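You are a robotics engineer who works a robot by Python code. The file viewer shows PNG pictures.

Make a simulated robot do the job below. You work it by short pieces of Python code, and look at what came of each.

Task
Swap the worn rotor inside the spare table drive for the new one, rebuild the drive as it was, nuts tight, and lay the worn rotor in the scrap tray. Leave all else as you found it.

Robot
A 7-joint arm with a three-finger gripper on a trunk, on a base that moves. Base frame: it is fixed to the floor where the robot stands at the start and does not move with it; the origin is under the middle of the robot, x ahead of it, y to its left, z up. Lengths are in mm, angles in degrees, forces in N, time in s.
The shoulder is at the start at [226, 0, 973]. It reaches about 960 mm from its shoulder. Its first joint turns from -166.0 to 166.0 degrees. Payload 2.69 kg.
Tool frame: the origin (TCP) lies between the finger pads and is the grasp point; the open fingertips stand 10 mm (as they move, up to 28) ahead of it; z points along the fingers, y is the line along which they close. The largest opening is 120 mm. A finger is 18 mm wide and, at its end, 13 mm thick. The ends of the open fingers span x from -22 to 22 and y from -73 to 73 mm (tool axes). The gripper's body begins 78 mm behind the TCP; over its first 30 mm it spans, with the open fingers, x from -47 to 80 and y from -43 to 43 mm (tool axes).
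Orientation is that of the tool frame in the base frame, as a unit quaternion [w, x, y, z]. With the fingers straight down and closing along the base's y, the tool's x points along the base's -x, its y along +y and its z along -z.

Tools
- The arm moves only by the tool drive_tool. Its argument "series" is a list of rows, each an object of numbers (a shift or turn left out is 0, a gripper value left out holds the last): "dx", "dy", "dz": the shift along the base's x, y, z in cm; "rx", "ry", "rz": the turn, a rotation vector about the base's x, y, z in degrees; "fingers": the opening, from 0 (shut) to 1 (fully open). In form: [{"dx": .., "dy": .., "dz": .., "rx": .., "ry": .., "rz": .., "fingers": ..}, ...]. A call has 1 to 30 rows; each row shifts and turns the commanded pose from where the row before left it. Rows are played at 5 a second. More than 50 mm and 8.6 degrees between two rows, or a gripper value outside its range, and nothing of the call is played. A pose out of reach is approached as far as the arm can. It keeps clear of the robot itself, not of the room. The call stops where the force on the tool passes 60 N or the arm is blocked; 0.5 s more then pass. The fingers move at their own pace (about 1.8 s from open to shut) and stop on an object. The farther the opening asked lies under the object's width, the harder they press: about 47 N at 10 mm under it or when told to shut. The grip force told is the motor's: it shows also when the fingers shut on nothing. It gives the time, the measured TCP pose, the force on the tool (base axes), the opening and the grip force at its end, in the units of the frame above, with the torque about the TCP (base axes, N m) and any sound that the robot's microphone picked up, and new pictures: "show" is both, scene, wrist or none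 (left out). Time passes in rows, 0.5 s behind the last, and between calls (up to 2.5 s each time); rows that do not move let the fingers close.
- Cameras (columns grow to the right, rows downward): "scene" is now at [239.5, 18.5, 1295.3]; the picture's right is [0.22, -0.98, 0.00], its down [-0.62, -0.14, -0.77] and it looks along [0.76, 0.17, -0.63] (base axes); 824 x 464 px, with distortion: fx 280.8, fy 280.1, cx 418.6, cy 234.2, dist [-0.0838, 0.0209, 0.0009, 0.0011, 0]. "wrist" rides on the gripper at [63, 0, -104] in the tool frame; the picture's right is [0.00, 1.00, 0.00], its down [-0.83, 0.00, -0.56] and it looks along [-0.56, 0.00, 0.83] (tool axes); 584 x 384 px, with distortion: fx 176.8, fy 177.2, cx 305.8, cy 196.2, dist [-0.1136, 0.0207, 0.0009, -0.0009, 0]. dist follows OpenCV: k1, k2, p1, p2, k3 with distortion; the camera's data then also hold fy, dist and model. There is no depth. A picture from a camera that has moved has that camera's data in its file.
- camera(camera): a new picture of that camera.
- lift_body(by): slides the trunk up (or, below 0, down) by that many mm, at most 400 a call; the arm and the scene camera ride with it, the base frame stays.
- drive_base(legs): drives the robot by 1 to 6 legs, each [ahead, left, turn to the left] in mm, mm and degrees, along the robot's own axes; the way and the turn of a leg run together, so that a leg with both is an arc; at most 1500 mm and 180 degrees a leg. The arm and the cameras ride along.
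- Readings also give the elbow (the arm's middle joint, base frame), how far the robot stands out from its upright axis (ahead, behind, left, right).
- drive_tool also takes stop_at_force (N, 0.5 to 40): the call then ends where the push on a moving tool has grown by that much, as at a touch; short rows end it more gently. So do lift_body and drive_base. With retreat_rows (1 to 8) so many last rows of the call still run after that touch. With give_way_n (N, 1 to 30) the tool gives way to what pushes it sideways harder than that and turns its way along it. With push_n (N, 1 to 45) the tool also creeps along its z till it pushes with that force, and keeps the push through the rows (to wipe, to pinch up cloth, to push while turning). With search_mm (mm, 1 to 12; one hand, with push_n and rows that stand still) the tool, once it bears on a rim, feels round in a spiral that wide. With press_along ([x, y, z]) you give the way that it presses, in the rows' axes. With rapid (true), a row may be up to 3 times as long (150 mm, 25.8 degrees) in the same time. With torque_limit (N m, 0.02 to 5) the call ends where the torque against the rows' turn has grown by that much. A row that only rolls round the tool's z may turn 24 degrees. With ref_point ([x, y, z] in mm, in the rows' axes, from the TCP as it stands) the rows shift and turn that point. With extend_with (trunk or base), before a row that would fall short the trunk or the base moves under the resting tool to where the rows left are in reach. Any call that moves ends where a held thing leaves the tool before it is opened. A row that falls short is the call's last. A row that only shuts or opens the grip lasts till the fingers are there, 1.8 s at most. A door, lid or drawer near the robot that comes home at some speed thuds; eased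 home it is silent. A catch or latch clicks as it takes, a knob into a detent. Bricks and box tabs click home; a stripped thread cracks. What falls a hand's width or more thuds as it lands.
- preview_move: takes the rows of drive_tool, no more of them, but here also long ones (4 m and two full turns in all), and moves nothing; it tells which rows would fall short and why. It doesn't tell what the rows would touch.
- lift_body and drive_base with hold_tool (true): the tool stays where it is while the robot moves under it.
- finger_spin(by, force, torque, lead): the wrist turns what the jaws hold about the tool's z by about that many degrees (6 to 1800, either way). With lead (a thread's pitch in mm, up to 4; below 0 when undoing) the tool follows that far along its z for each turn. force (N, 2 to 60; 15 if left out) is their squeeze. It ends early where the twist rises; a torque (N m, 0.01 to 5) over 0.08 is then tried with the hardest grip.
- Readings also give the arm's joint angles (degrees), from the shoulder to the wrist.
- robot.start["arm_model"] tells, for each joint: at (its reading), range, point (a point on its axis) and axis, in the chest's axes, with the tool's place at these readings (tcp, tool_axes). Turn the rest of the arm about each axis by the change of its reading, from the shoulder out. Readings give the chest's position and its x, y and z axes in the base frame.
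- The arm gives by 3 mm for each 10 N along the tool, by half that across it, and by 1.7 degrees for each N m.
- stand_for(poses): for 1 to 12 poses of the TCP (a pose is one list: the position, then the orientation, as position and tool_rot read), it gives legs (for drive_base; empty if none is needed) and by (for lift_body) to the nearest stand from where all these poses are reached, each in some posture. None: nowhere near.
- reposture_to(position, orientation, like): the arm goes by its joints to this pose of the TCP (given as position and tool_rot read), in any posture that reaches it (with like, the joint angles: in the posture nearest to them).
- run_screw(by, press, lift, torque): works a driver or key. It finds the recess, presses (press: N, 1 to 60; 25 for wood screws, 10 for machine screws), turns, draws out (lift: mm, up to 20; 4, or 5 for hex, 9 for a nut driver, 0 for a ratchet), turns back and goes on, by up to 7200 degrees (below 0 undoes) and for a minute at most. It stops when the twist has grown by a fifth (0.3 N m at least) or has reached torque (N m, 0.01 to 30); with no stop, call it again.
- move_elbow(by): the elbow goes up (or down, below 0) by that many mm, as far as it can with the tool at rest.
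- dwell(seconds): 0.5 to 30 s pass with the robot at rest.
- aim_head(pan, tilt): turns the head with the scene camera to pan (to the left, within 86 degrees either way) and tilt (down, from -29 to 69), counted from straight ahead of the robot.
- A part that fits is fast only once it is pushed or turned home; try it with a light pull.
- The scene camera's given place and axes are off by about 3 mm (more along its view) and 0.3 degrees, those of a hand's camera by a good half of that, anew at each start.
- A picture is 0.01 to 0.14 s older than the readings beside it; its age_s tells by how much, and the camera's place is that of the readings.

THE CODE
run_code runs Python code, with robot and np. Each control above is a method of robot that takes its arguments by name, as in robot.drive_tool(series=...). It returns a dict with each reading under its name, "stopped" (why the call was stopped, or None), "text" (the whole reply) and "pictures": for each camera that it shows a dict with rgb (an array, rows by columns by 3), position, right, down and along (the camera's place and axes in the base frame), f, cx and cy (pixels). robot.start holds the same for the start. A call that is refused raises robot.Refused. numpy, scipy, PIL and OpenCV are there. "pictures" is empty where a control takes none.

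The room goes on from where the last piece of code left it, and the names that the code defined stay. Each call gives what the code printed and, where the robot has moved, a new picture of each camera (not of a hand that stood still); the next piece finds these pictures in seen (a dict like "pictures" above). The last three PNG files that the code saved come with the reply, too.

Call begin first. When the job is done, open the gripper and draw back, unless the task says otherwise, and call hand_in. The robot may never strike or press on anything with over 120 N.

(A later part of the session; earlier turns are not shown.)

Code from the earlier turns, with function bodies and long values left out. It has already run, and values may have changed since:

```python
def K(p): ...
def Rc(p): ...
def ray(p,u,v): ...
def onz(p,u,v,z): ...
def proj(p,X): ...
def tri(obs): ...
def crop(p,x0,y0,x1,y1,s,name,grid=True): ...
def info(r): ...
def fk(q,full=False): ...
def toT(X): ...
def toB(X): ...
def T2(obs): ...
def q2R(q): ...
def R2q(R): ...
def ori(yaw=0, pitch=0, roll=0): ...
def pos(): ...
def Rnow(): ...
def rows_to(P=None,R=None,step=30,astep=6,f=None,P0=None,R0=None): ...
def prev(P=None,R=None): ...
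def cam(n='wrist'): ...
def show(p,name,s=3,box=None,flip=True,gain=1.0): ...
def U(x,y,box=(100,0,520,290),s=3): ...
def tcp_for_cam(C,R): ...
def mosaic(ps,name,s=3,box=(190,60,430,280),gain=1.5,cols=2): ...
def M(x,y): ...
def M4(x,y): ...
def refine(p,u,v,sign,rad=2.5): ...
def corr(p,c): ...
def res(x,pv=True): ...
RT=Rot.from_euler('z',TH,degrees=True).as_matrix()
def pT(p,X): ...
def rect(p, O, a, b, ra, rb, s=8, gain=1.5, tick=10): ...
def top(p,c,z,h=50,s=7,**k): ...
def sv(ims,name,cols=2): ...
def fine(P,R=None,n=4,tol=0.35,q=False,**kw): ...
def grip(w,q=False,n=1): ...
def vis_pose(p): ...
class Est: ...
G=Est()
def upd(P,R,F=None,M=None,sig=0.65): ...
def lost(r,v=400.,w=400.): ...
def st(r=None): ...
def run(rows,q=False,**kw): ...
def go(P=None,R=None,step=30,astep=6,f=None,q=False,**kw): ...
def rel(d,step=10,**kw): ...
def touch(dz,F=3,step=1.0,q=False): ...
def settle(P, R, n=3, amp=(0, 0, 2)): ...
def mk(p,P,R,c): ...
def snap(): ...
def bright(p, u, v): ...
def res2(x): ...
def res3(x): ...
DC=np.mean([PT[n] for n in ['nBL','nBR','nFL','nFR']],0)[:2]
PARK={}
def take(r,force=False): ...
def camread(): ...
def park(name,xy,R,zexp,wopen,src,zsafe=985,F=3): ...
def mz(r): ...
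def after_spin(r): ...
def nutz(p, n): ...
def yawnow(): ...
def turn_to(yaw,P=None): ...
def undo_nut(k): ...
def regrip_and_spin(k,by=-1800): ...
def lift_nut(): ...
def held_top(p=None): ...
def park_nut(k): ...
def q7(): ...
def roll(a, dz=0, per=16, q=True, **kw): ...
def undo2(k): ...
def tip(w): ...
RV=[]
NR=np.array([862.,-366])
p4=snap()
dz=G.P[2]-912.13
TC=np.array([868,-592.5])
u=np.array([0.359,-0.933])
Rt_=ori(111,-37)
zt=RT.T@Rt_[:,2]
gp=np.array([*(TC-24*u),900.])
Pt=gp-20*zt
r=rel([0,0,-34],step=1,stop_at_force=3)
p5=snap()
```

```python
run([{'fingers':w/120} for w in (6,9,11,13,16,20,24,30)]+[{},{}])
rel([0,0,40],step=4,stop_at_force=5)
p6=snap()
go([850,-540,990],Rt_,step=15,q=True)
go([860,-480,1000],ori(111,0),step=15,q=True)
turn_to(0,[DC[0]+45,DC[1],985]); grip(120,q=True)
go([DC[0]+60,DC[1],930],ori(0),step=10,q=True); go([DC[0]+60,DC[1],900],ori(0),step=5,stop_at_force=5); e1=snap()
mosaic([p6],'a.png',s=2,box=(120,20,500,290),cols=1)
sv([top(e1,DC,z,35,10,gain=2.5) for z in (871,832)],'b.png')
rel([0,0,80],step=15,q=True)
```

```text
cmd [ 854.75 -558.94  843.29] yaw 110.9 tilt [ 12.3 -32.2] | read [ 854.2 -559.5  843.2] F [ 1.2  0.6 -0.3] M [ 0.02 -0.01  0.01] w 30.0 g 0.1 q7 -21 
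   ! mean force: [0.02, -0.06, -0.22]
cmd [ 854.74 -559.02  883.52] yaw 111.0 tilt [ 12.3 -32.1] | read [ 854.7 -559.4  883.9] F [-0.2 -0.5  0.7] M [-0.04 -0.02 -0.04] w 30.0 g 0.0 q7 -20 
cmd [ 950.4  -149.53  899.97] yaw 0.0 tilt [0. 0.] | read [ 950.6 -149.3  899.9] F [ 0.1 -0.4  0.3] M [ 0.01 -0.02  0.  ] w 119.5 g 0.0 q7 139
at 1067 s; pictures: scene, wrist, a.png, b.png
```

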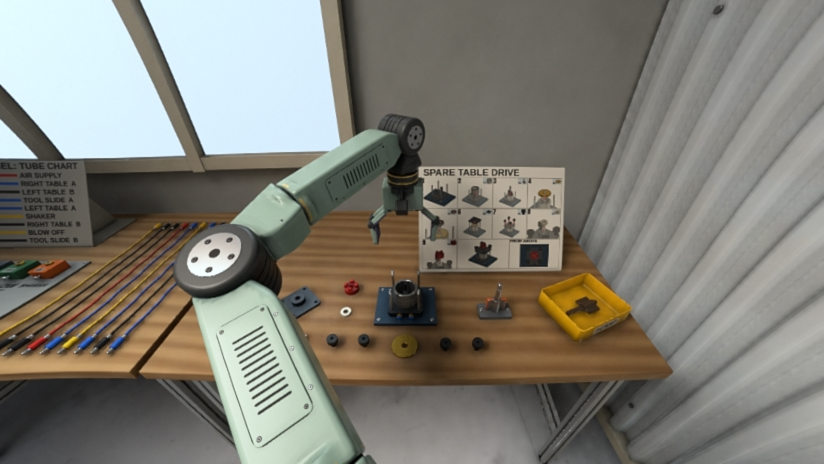

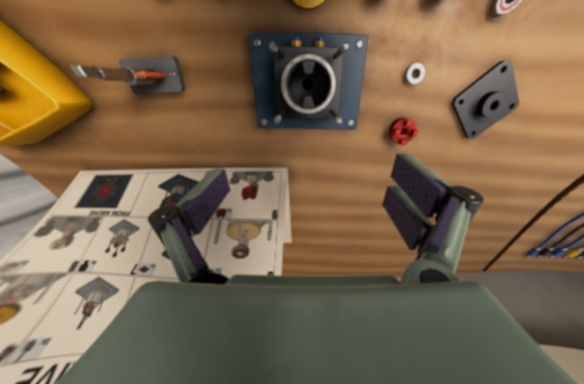

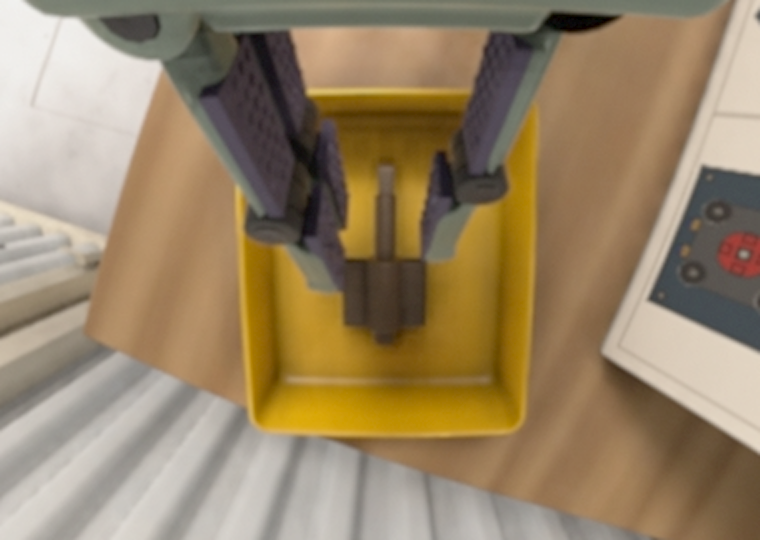

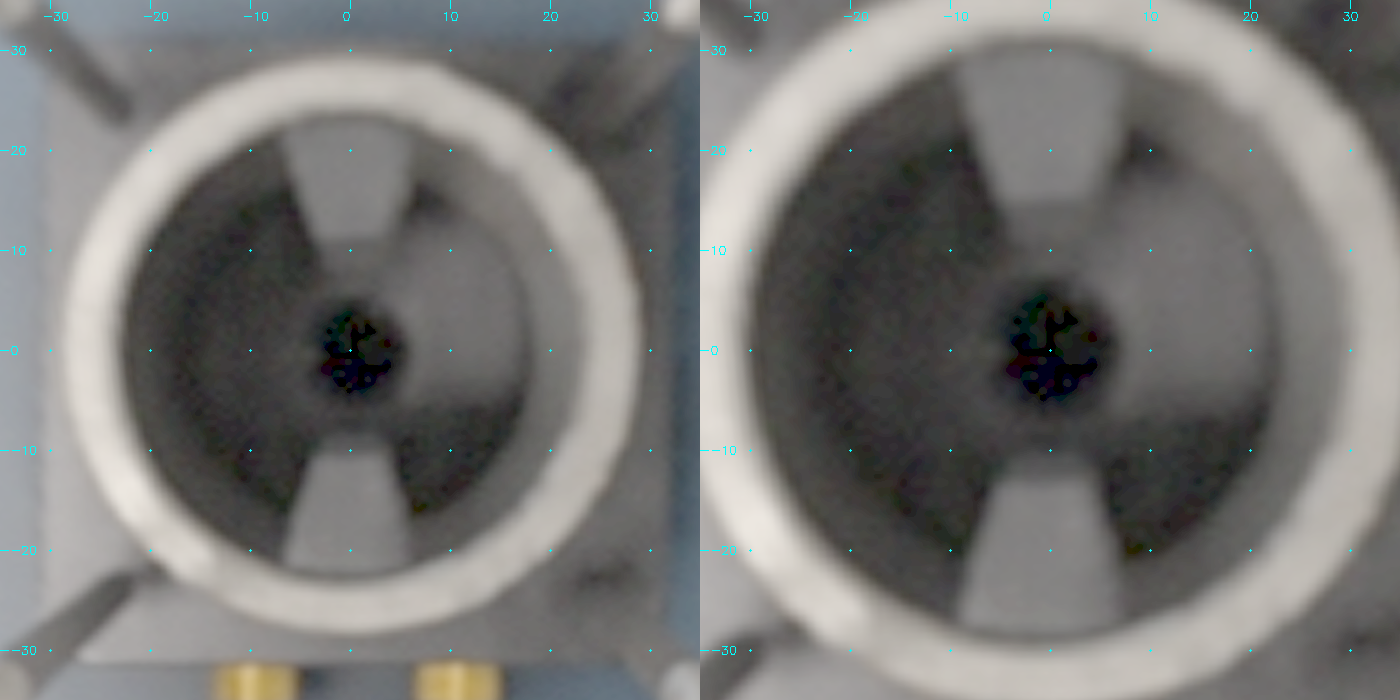

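```python
go([NR[0],NR[1],980],ori(0),q=True)
N2=[]
NR=np.array([865.,-369])
for yaw in (0,90,180,260):
    turn_to(yaw,[NR[0],NR[1],925]); go([NR[0],NR[1],925],ori(yaw),q=True); N2.append(snap())
turn_to(0,[NR[0],NR[1],935]); st()
sv([top(p,NR,850,35,10,gain=1.5) for p in N2],'a.png')
sv([top(p,NR,900,20,17,gain=1.5,tick=5) for p in N2],'b.png')
```

```text
cmd [ 865.19 -369.28  935.11] yaw -0.1 tilt [-0.  0.] | read [ 865.8 -370.2  935.5] F [ 0.1 -0.7 -0.2] M [-0.   -0.01 -0.01] w 119.5 g 0.1 q7 108
at 1086 s; pictures: scene, wrist, a.png, b.png
```

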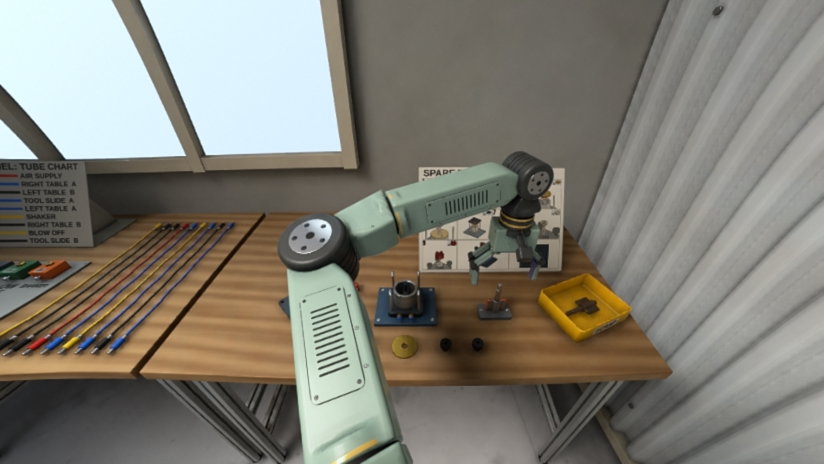

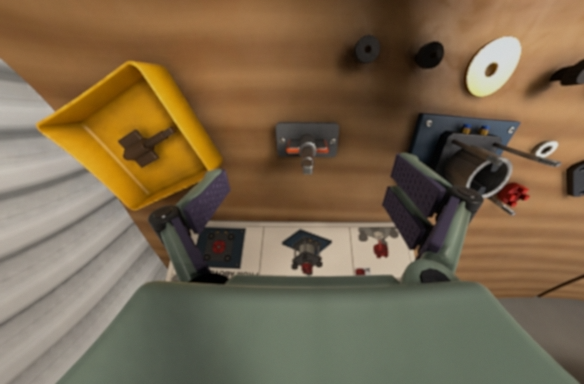

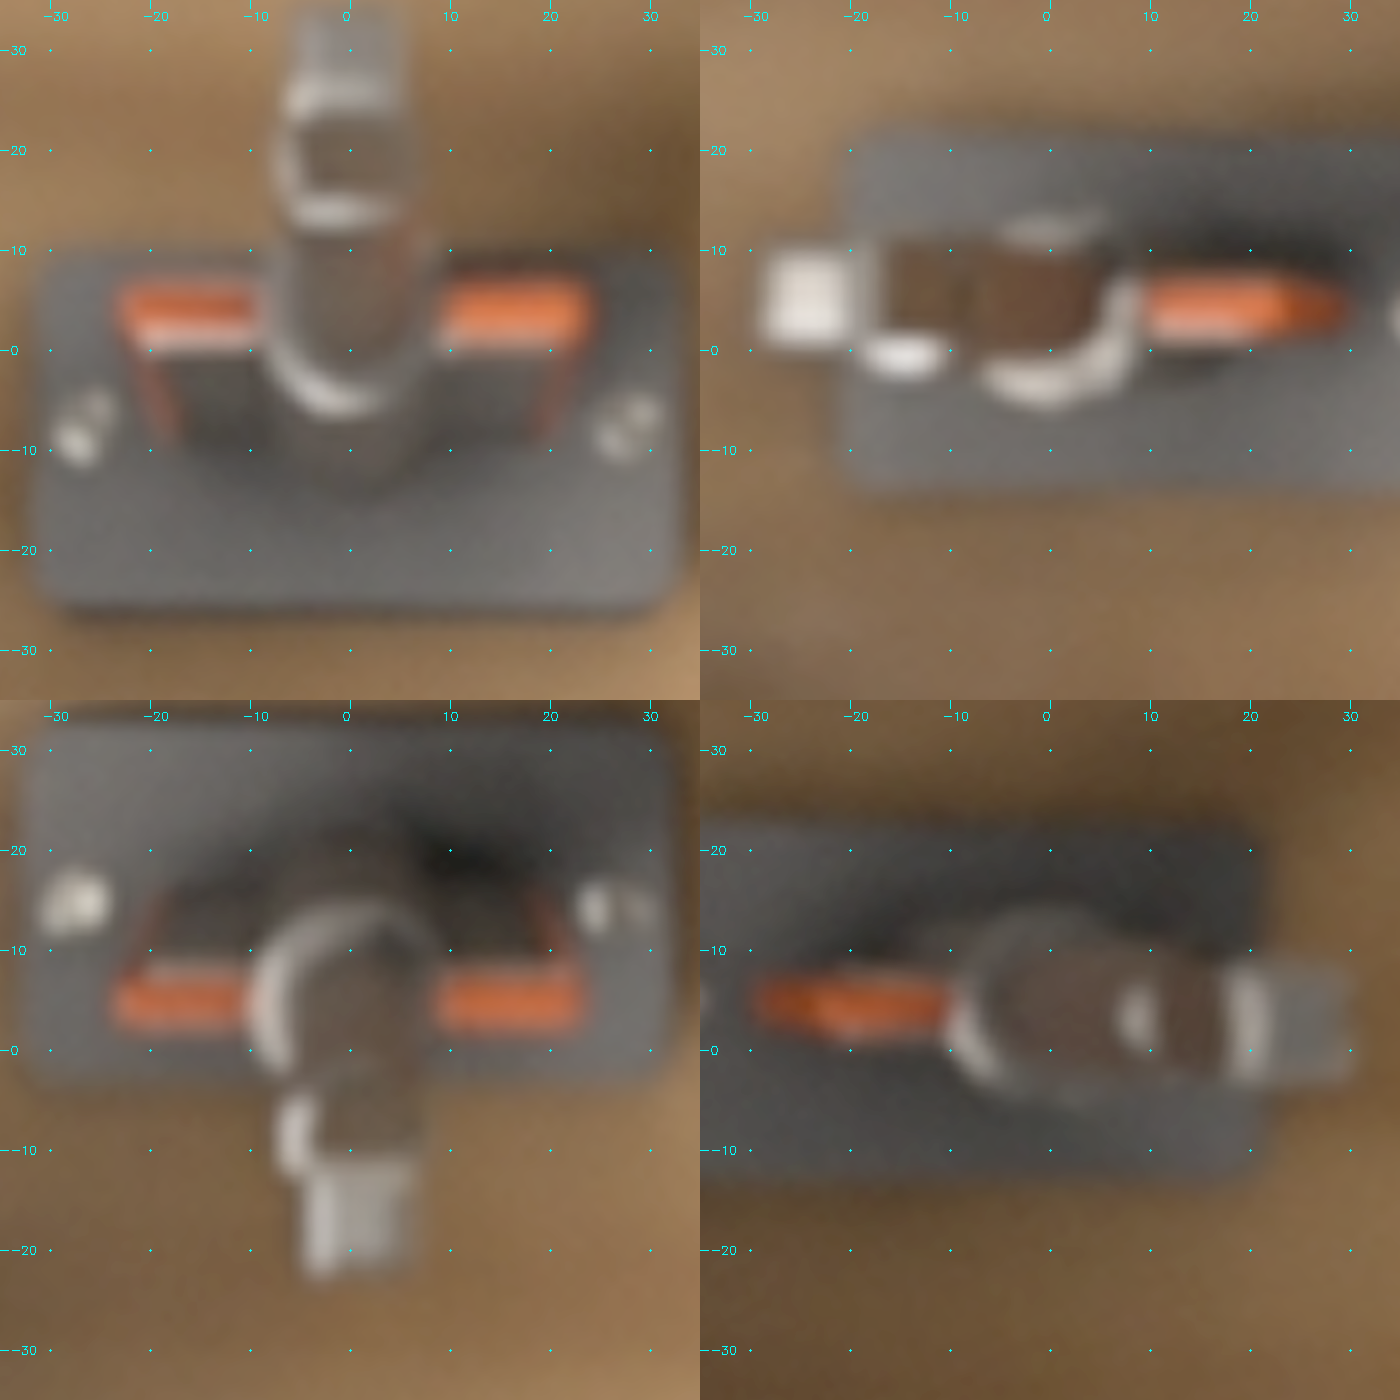

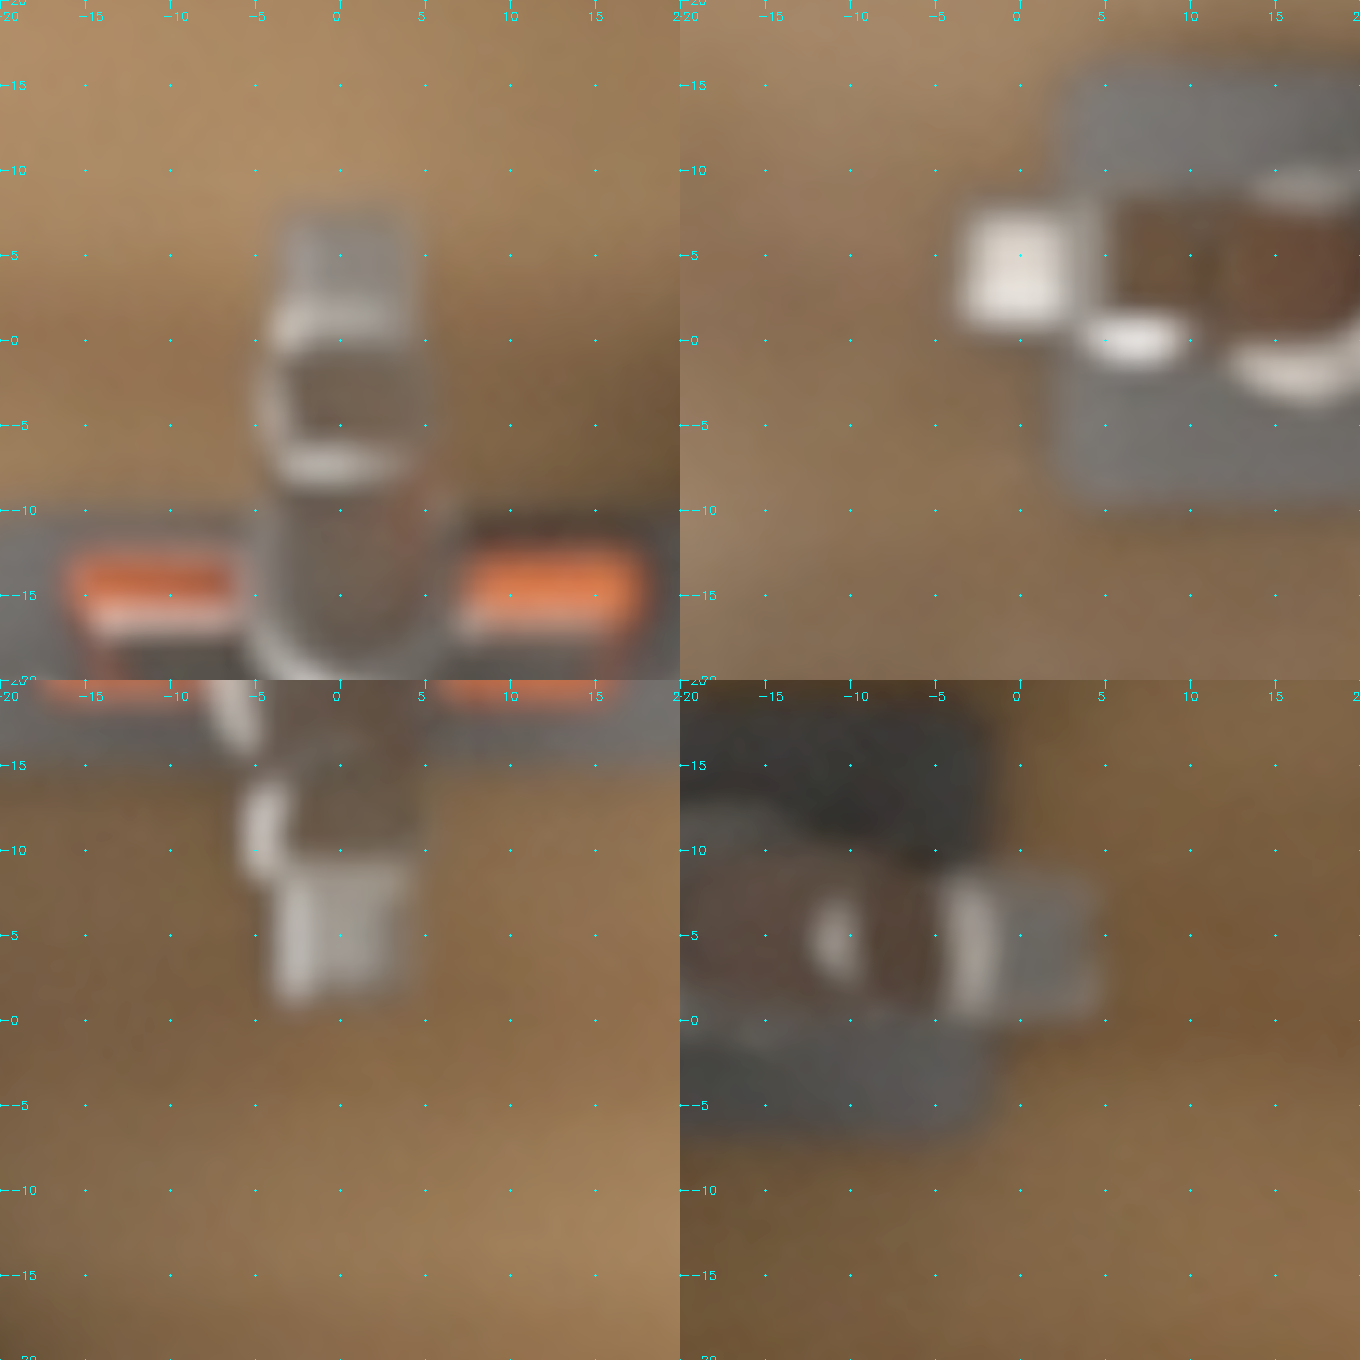

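```python
NR=np.array([869.3,-369.2])
go([NR[0],NR[1]-0.5,945],ori(-0.2),f=24/120,q=True)
settle([NR[0],NR[1]-0.5,935],ori(-0.2),4)
go([NR[0],NR[1]-0.5,889.3],ori(-0.2),step=2,stop_at_force=4)
p1=snap()
grip(4,n=4); p2=snap(); src=G.P.copy()
mosaic([p1,p2],'a.png',s=5,box=(240,100,380,240))
```

```text
cmd [ 869.35 -369.69  889.31] yaw -0.2 tilt [0. 0.] | read [ 870.  -369.5  889.4] F [ 0.7 -0.3  0.8] M [ 0.    0.   -0.01] w 24.1 g 0.1 q7 108 
cmd [ 869.3 -369.7  889.3] yaw -0.2 tilt [0. 0.] | read [ 869.9 -369.5  889.3] F [-0.4 -1.5  1.4] M [-0.01  0.01  0.  ] w 10.3 g 27.5 q7 108 
   ! mean force: [-0.01, -0.22, 0.05]
at 1099 s; pictures: scene, wrist, a.png
```

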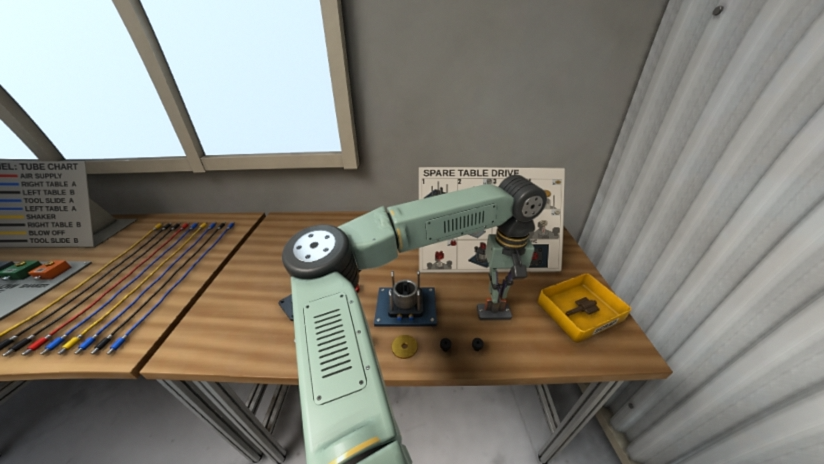

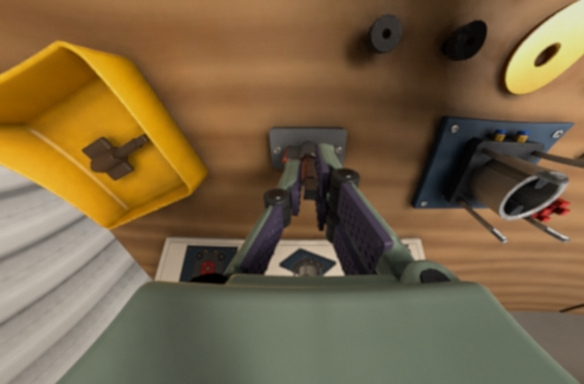

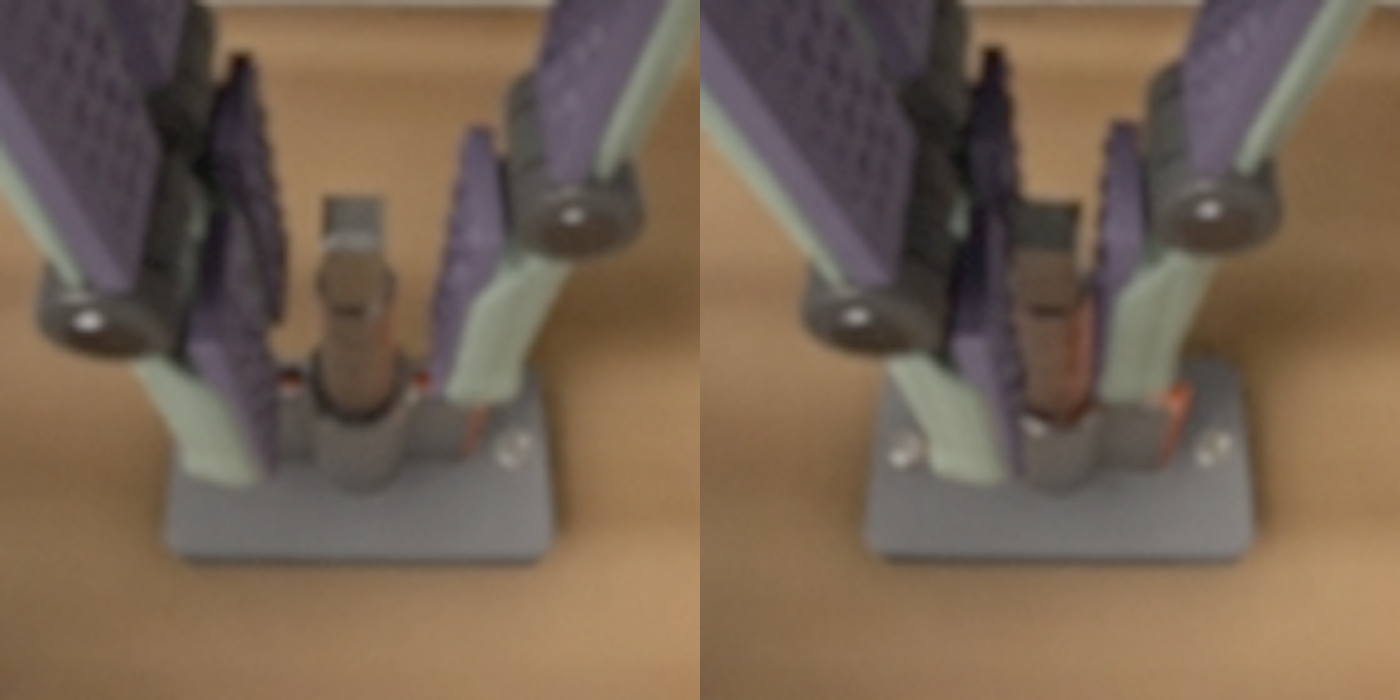

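```python
r=rel([0,0,3],step=0.7,stop_at_force=8)
if not r['stopped']: r=rel([0,0,17],step=1.5,stop_at_force=6)
if not r['stopped']:
    rel([0,0,30],step=5,q=True)
    p3=snap(); dz=G.P[2]-src[2]
    sv([top(p,NR,z+d,30,11,gain=1.5,tick=5) for p,d in ((p1,0),(p3,dz)) for z in (900,849)],'a.png')
```

```text
cmd [ 869.3  -369.68  892.23] yaw -0.2 tilt [0. 0.] | read [ 869.1 -369.5  890.5] F [-0.4 -1.5 -2. ] M [-0.02  0.01 -0.03] w 10.3 g 26.9 q7 108 
cmd [ 869.25 -369.73  909.18] yaw -0.2 tilt [0.1 0. ] | read [ 868.6 -370.5  908.6] F [ 0.7  0.4 -1.7] M [-0.01 -0.01  0.01] w 10.3 g 26.7 q7 108
at 1105 s; pictures: scene, wrist, a.png
```

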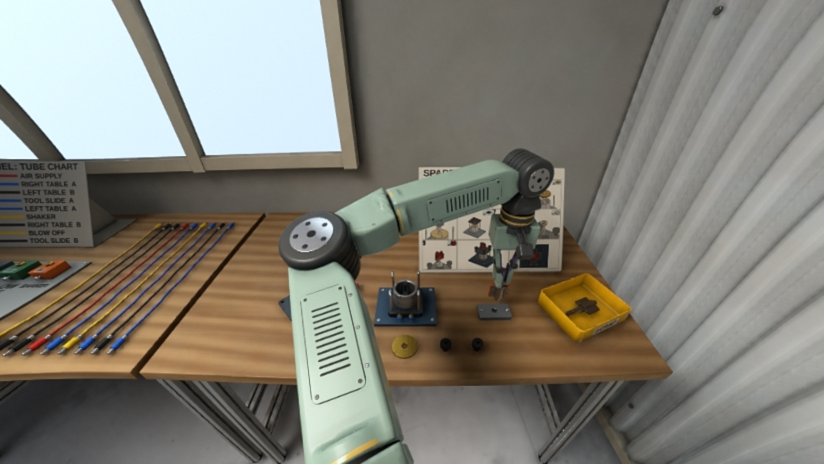

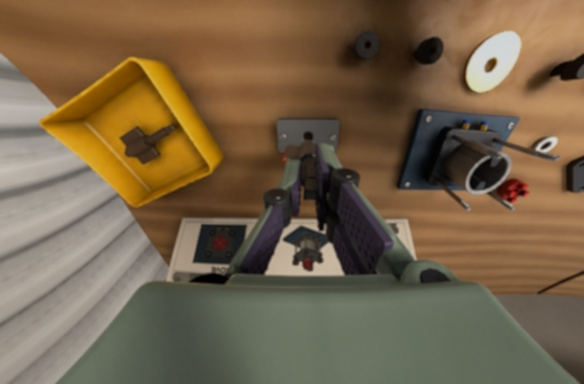

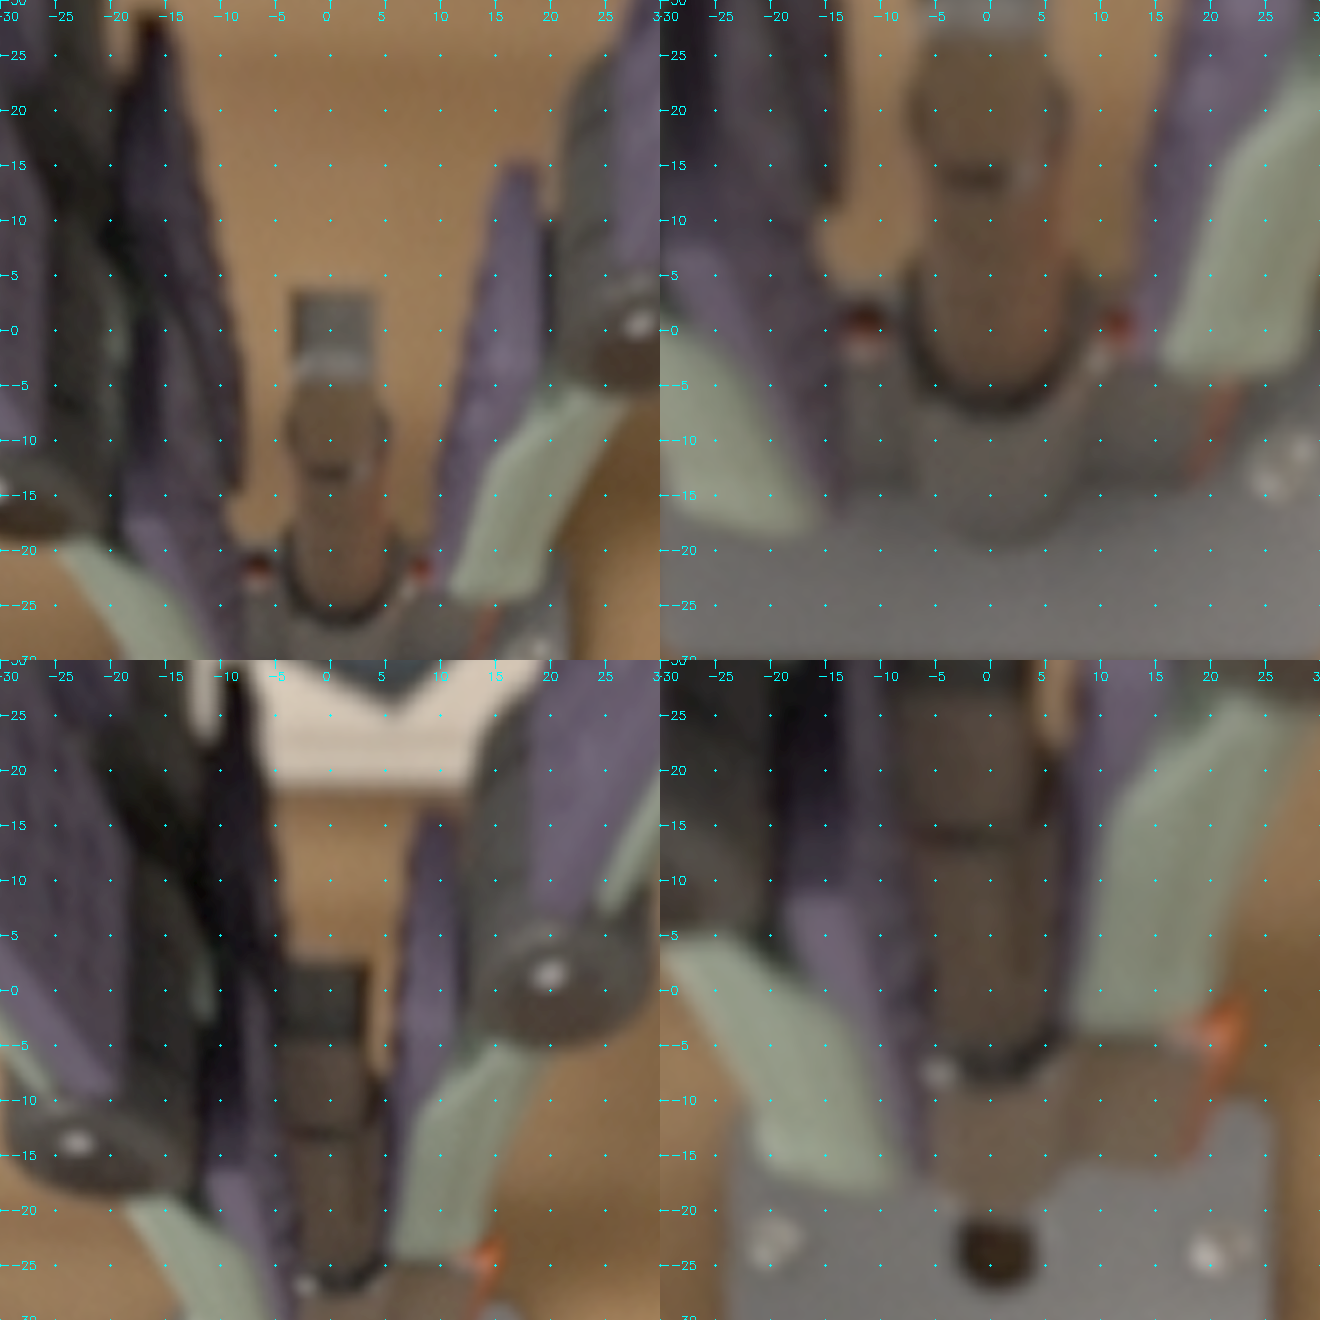

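```python
go([G.P[0],G.P[1],1010],G.R,step=15,q=True)
RI=ori(5.8); PI=np.array([DC[0]+0.6,DC[1]-0.9])
go([PI[0],PI[1],1010],RI,step=20,q=True)
settle([PI[0],PI[1],990],RI,4)
go([PI[0],PI[1],953],RI,step=2,stop_at_force=3)
p4=snap(); ps=cam('scene')
sv([top(p4,DC,872,35,10,gain=1.8,tick=5)],'a.png'); crop(ps,375,240,435,325,9,'b.png',grid=False)
```

```text
cmd [ 890.91 -150.45  953.04] yaw 5.8 tilt [-0.  0.] | read [ 890.9 -149.7  952.8] F [-0.2 -0.3 -2.5] M [ 0.01 -0.01  0.  ] w 10.3 g 26.9 q7 127
at 1118 s; pictures: scene, wrist, a.png, b.png
```

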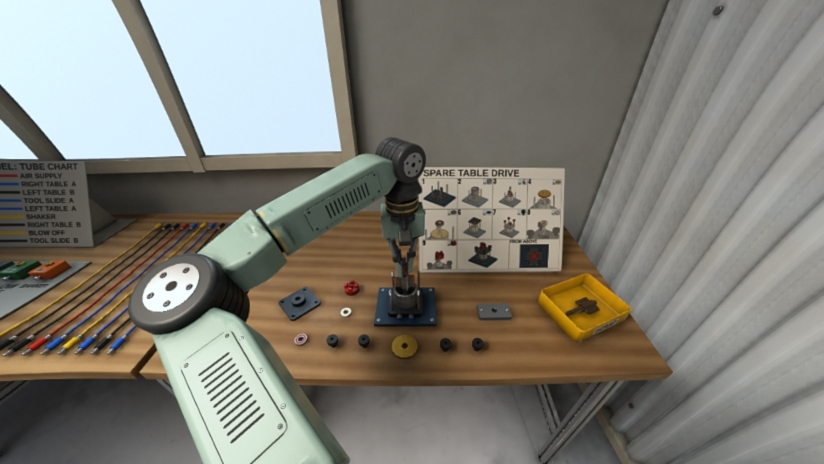

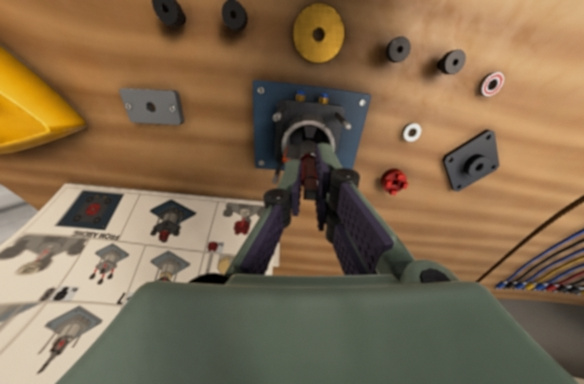

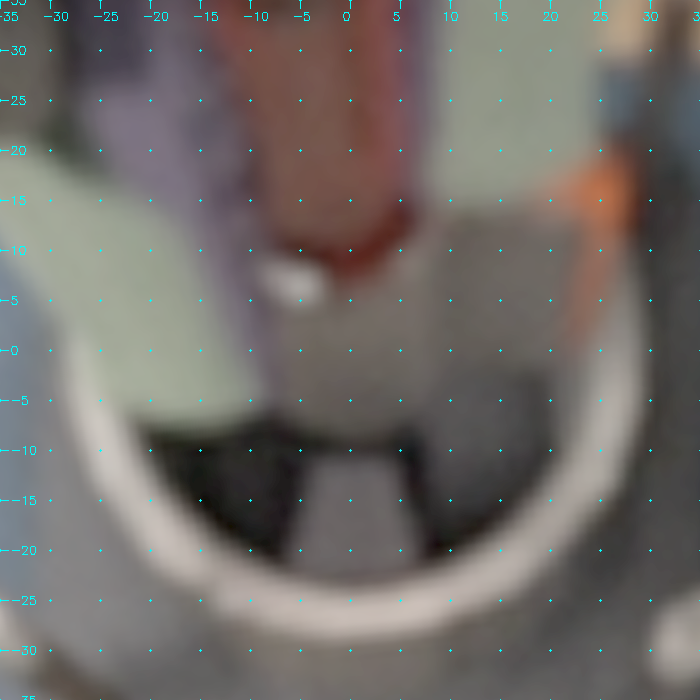

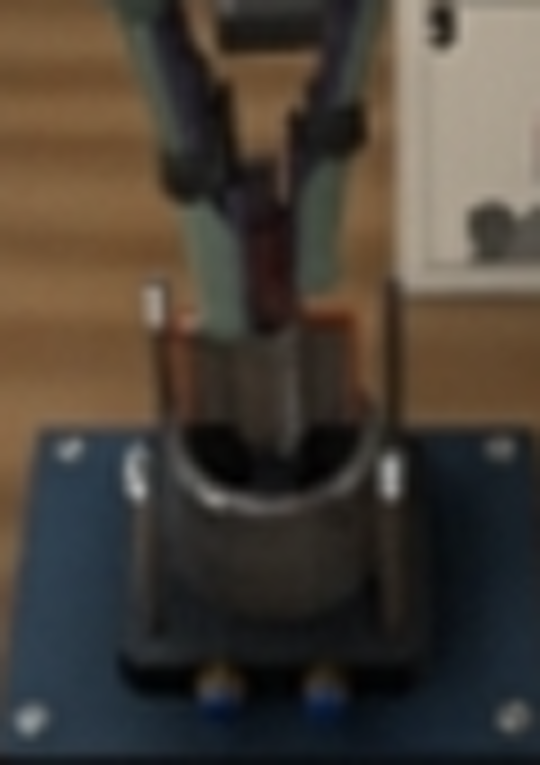

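```python
def fmean(n=4):
    r=run([{}]*n,q=True); return toT(r['mean force'])
def descend(zend,step=2.0,F0=None,Fstop=3.0,rowstep=0.7,verbose=True):
    F0=fmean(6) if F0 is None else F0
    while G.P[2]>zend+0.2:
        d=min(step,G.P[2]-zend)
        r=rel([0,0,-d],step=rowstep,stop_at_force=Fstop,q=True); f=fmean()-F0
        if verbose: print(np.round(G.P,1),np.round(f,1),'STOP' if r['stopped'] else '')
        if r['stopped'] or f[2]>Fstop: return False
    return True
F0=fmean(8); print(F0)
ok=descend(908,3,F0,3.5)
```

```text
[ 0.1  -0.05 -2.03]
[ 891.  -150.4  950.2] [-0.3  0.1  0.1] 
[ 890.9 -150.3  947.3] [0.1 0.2 0. ] 
[ 891.  -150.4  944.3] [0.  0.1 0.1] 
[ 891.  -150.3  941.2] [ 0.1 -0.1  0.4] 
[ 891.  -150.3  938.4] [ 0.  -0.1  0.2] 
[ 891.  -150.3  935.4] [-0.2 -0.1 -0. ] 
[ 891.  -150.4  932.4] [0. 0. 0.] 
[ 891.  -150.4  929.5] [-0.2 -0.1  0.1] 
[ 891.  -150.4  926.5] [-0.2  0.1  0.3] 
[ 891.  -150.4  923.5] [0.1 0.1 0.5] 
[ 891.  -150.5  920.6] [-0.3 -0.1  0.3] 
[ 891.  -150.5  917.5] [-0.3 -0.1  0. ] 
[ 890.9 -150.5  914.5] [-0.5  0.5  0. ] 
[ 890.8 -150.6  911.5] [-0.5  0.1 -0.1] 
[ 890.8 -150.6  911. ] [-0.2 -0.   0.1] STOP
at 1153 s; pictures: scene, wrist
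```

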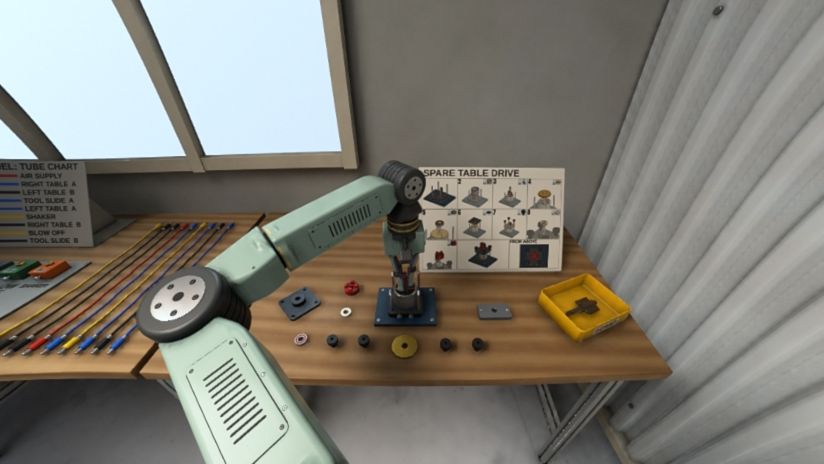

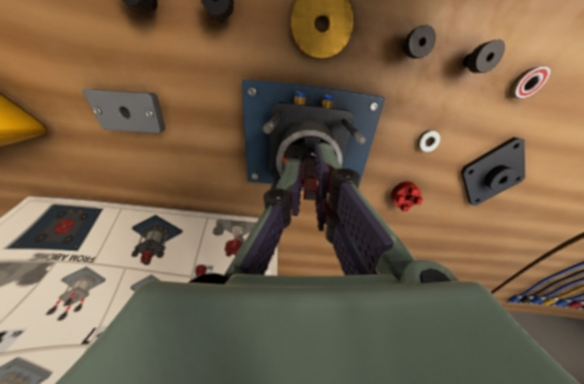

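```python
for i in range(4):
    rel([0,0,-0.7],q=True); f=fmean()-F0; print(np.round(G.P,1),np.round(f,1))
    if f[2]>5: break
rel([0,0,1.4],q=True); print(fmean()-F0)
run([{'fingers':w/120} for w in (8,10,13,16,20,24)]+[{},{}])
rel([0,0,45],step=4,stop_at_force=4,q=True)
grip(120,q=True)
NV2=[]
for yaw in (0,90,180):
    turn_to(yaw,[DC[0],DC[1],935]); go([DC[0],DC[1],925],ori(yaw),q=True); NV2.append(snap())
turn_to(0,[DC[0],DC[1],945])
sv([top(p,DC,871,38,6,gain=1.6) for p in RV[1:]+NV2],'a.png',cols=3)
sv([top(p,DC,920.2,12,19,gain=1.6,tick=5) for p in RV[1:]+NV2],'b.png',cols=3)
```

```text
[ 890.7 -150.6  910.5] [-0.3 -0.   1.7]
[ 890.7 -150.6  909.9] [-0.4  0.2  4.8]
[ 890.7 -150.6  909.6] [-0.3  0.1  4.5]
[ 890.6 -150.6  909. ] [0.5 0.2 6.7]
[0.05 0.18 4.6 ]
cmd [ 890.6  -150.58  910.33] yaw 5.7 tilt [-0.1 -0. ] | read [ 890.3 -150.6  911.3] F [-0.3 -0.5  0.1] M [0.06 0.03 0.01] w 24.5 g 0.1 q7 126 
   ! mean force: [-0.13, -0.25, -0.33]
at 1180 s; pictures: scene, wrist, a.png, b.png
```

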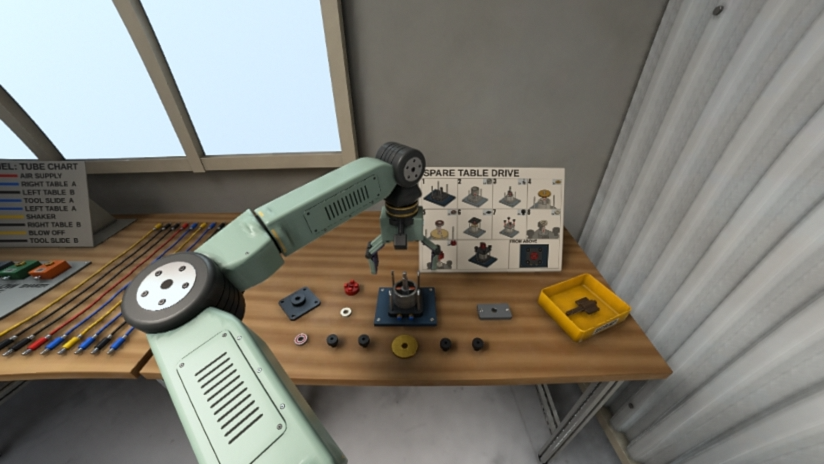

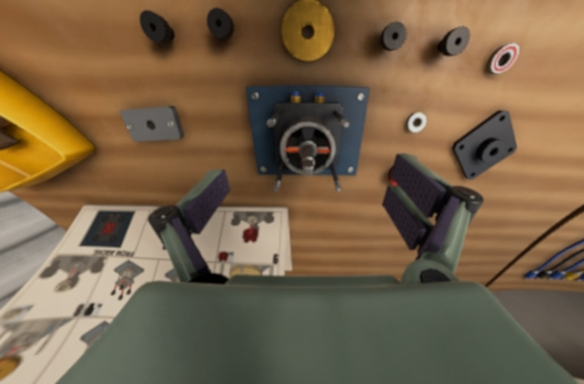

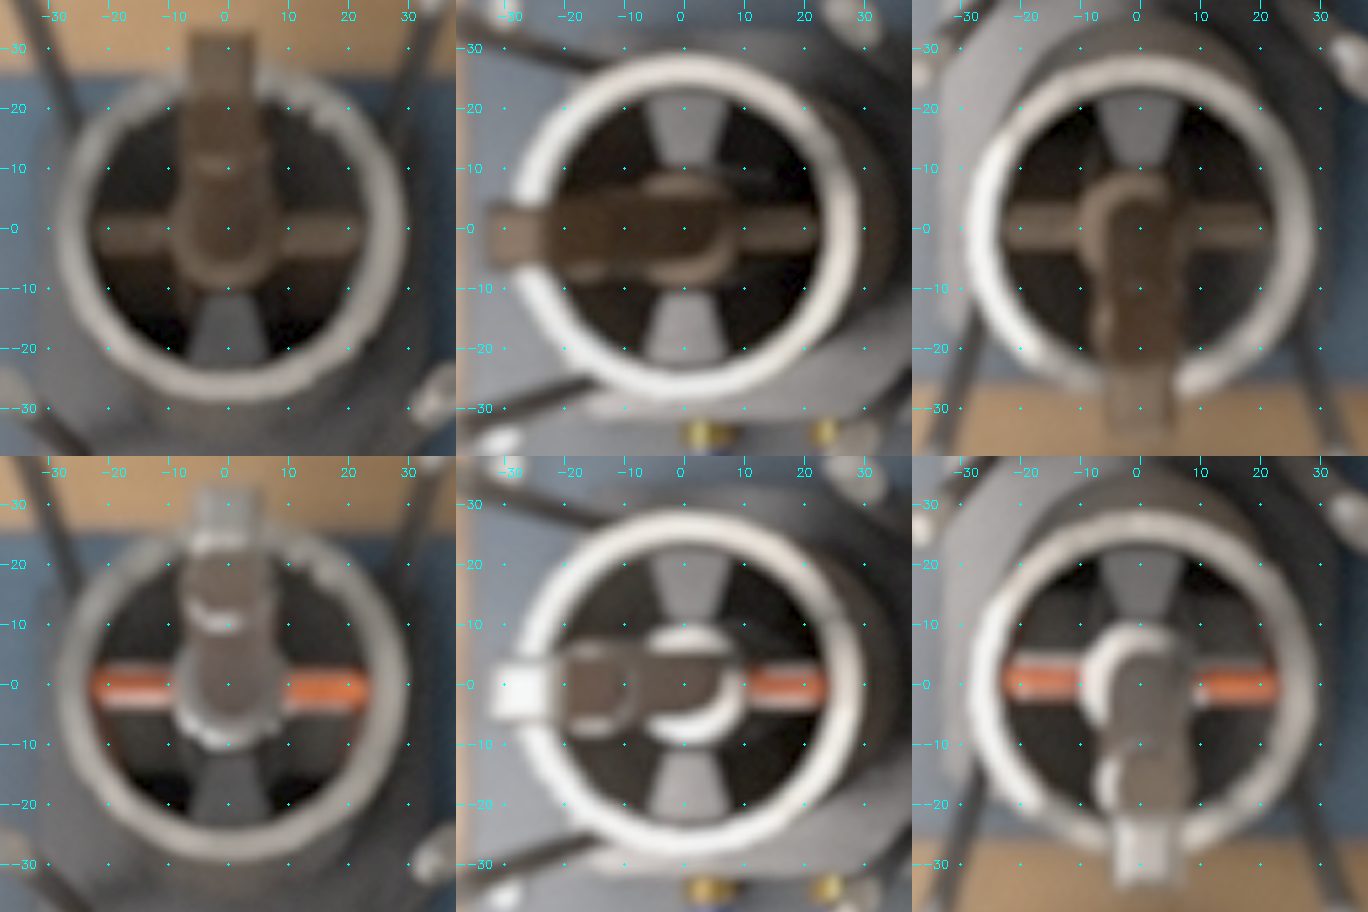

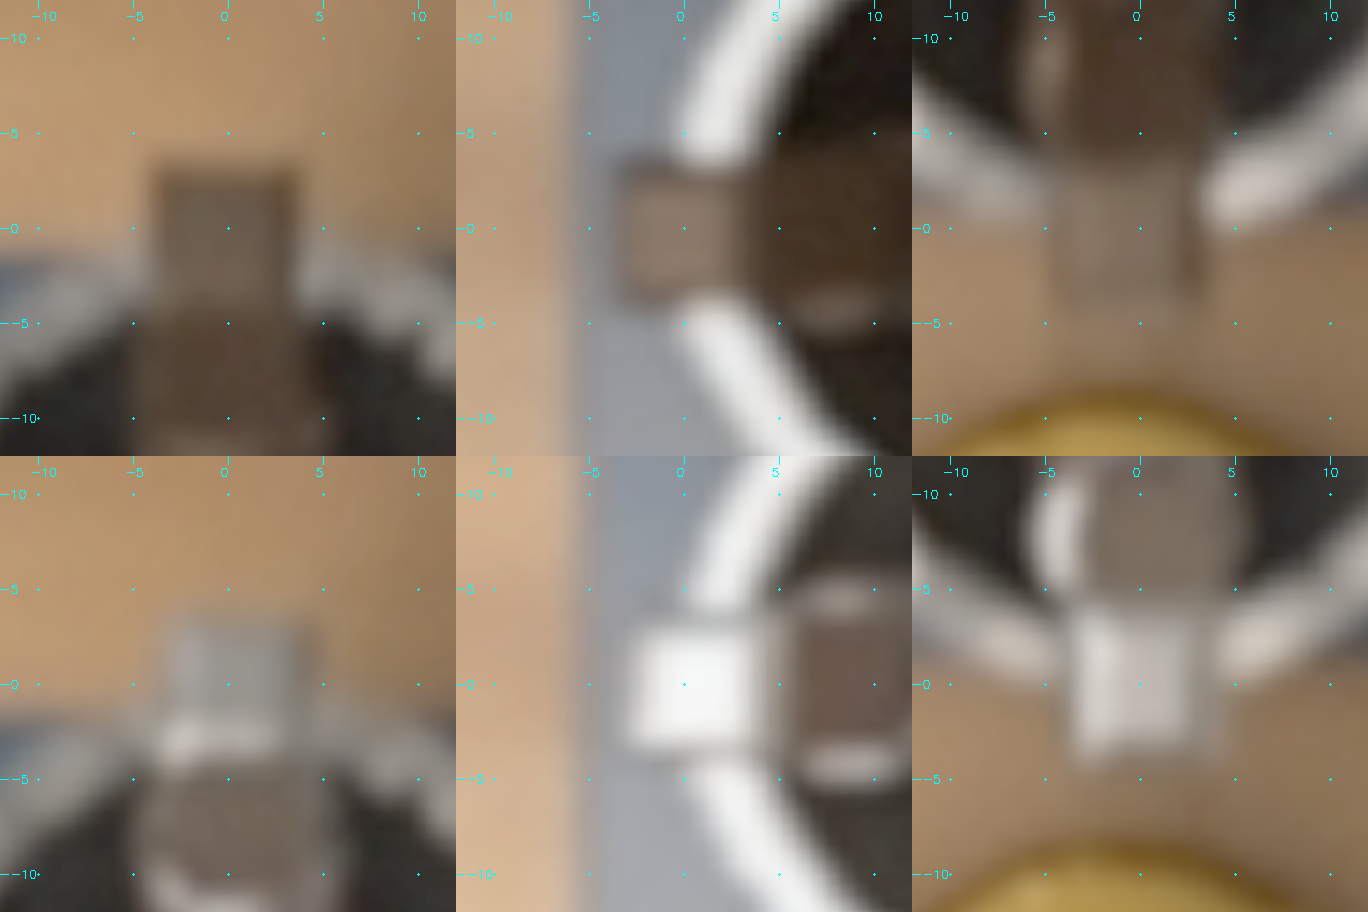

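```python
SH=np.array([DC[0]-0.1,DC[1]-0.35])
def Ryaw(R):
    Rt=RT.T@R; return np.degrees(np.arctan2(-Rt[0,1],Rt[1,1]))
def regrasp(name,wopen,wclose,dz=0.2,dxy=(0,0),zsafe=985):
    k=PARK[name]; P=k['P']+[dxy[0],dxy[1],dz]; yaw=Ryaw(k['R']); R=ori(yaw)
    go([G.P[0],G.P[1],zsafe],G.R,step=15,q=True)
    turn_to(yaw,[P[0],P[1],zsafe]) if abs(yawnow()-yaw)>100 else go([P[0],P[1],zsafe],R,q=True)
    go([P[0],P[1],P[2]+45],R,step=20,f=wopen/120,q=True)
    settle([P[0],P[1],P[2]+30],R,4)
    r=go(P,R,step=2,stop_at_force=4)
    pa=snap(); grip(wclose,n=3); pb=snap()
    rel([0,0,6],step=1,q=True); rel([0,0,20],step=4,q=True); pc=snap()
    print('weight',fmean(8))
    mosaic([k['pic'],pa,k.get('held',k['pic']),pc],'a.png',s=4,box=(220,100,400,240))
    return pc
hd=regrasp('disc',68,51)
```

```text
cmd [ 775.25 -150.03  829.13] yaw -0.0 tilt [ 0. -0.] | read [ 775.7 -150.4  828.7] F [-0.4 -1.2  0.1] M [-0.02  0.03  0.02] w 67.9 g 0.0 q7 121 
cmd [ 775.25 -149.94  829.21] yaw -0.0 tilt [ 0. -0.] | read [ 775.7 -150.4  828.8] F [ 0.5 -0.1  0. ] M [-0.04 -0.01  0.03] w 57.6 g 25.4 q7 121 
   ! mean force: [0.01, 0.18, 0.05]
weight [ 0.06  0.25 -0.95]
at 1198 s; pictures: scene, wrist, a.png
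```

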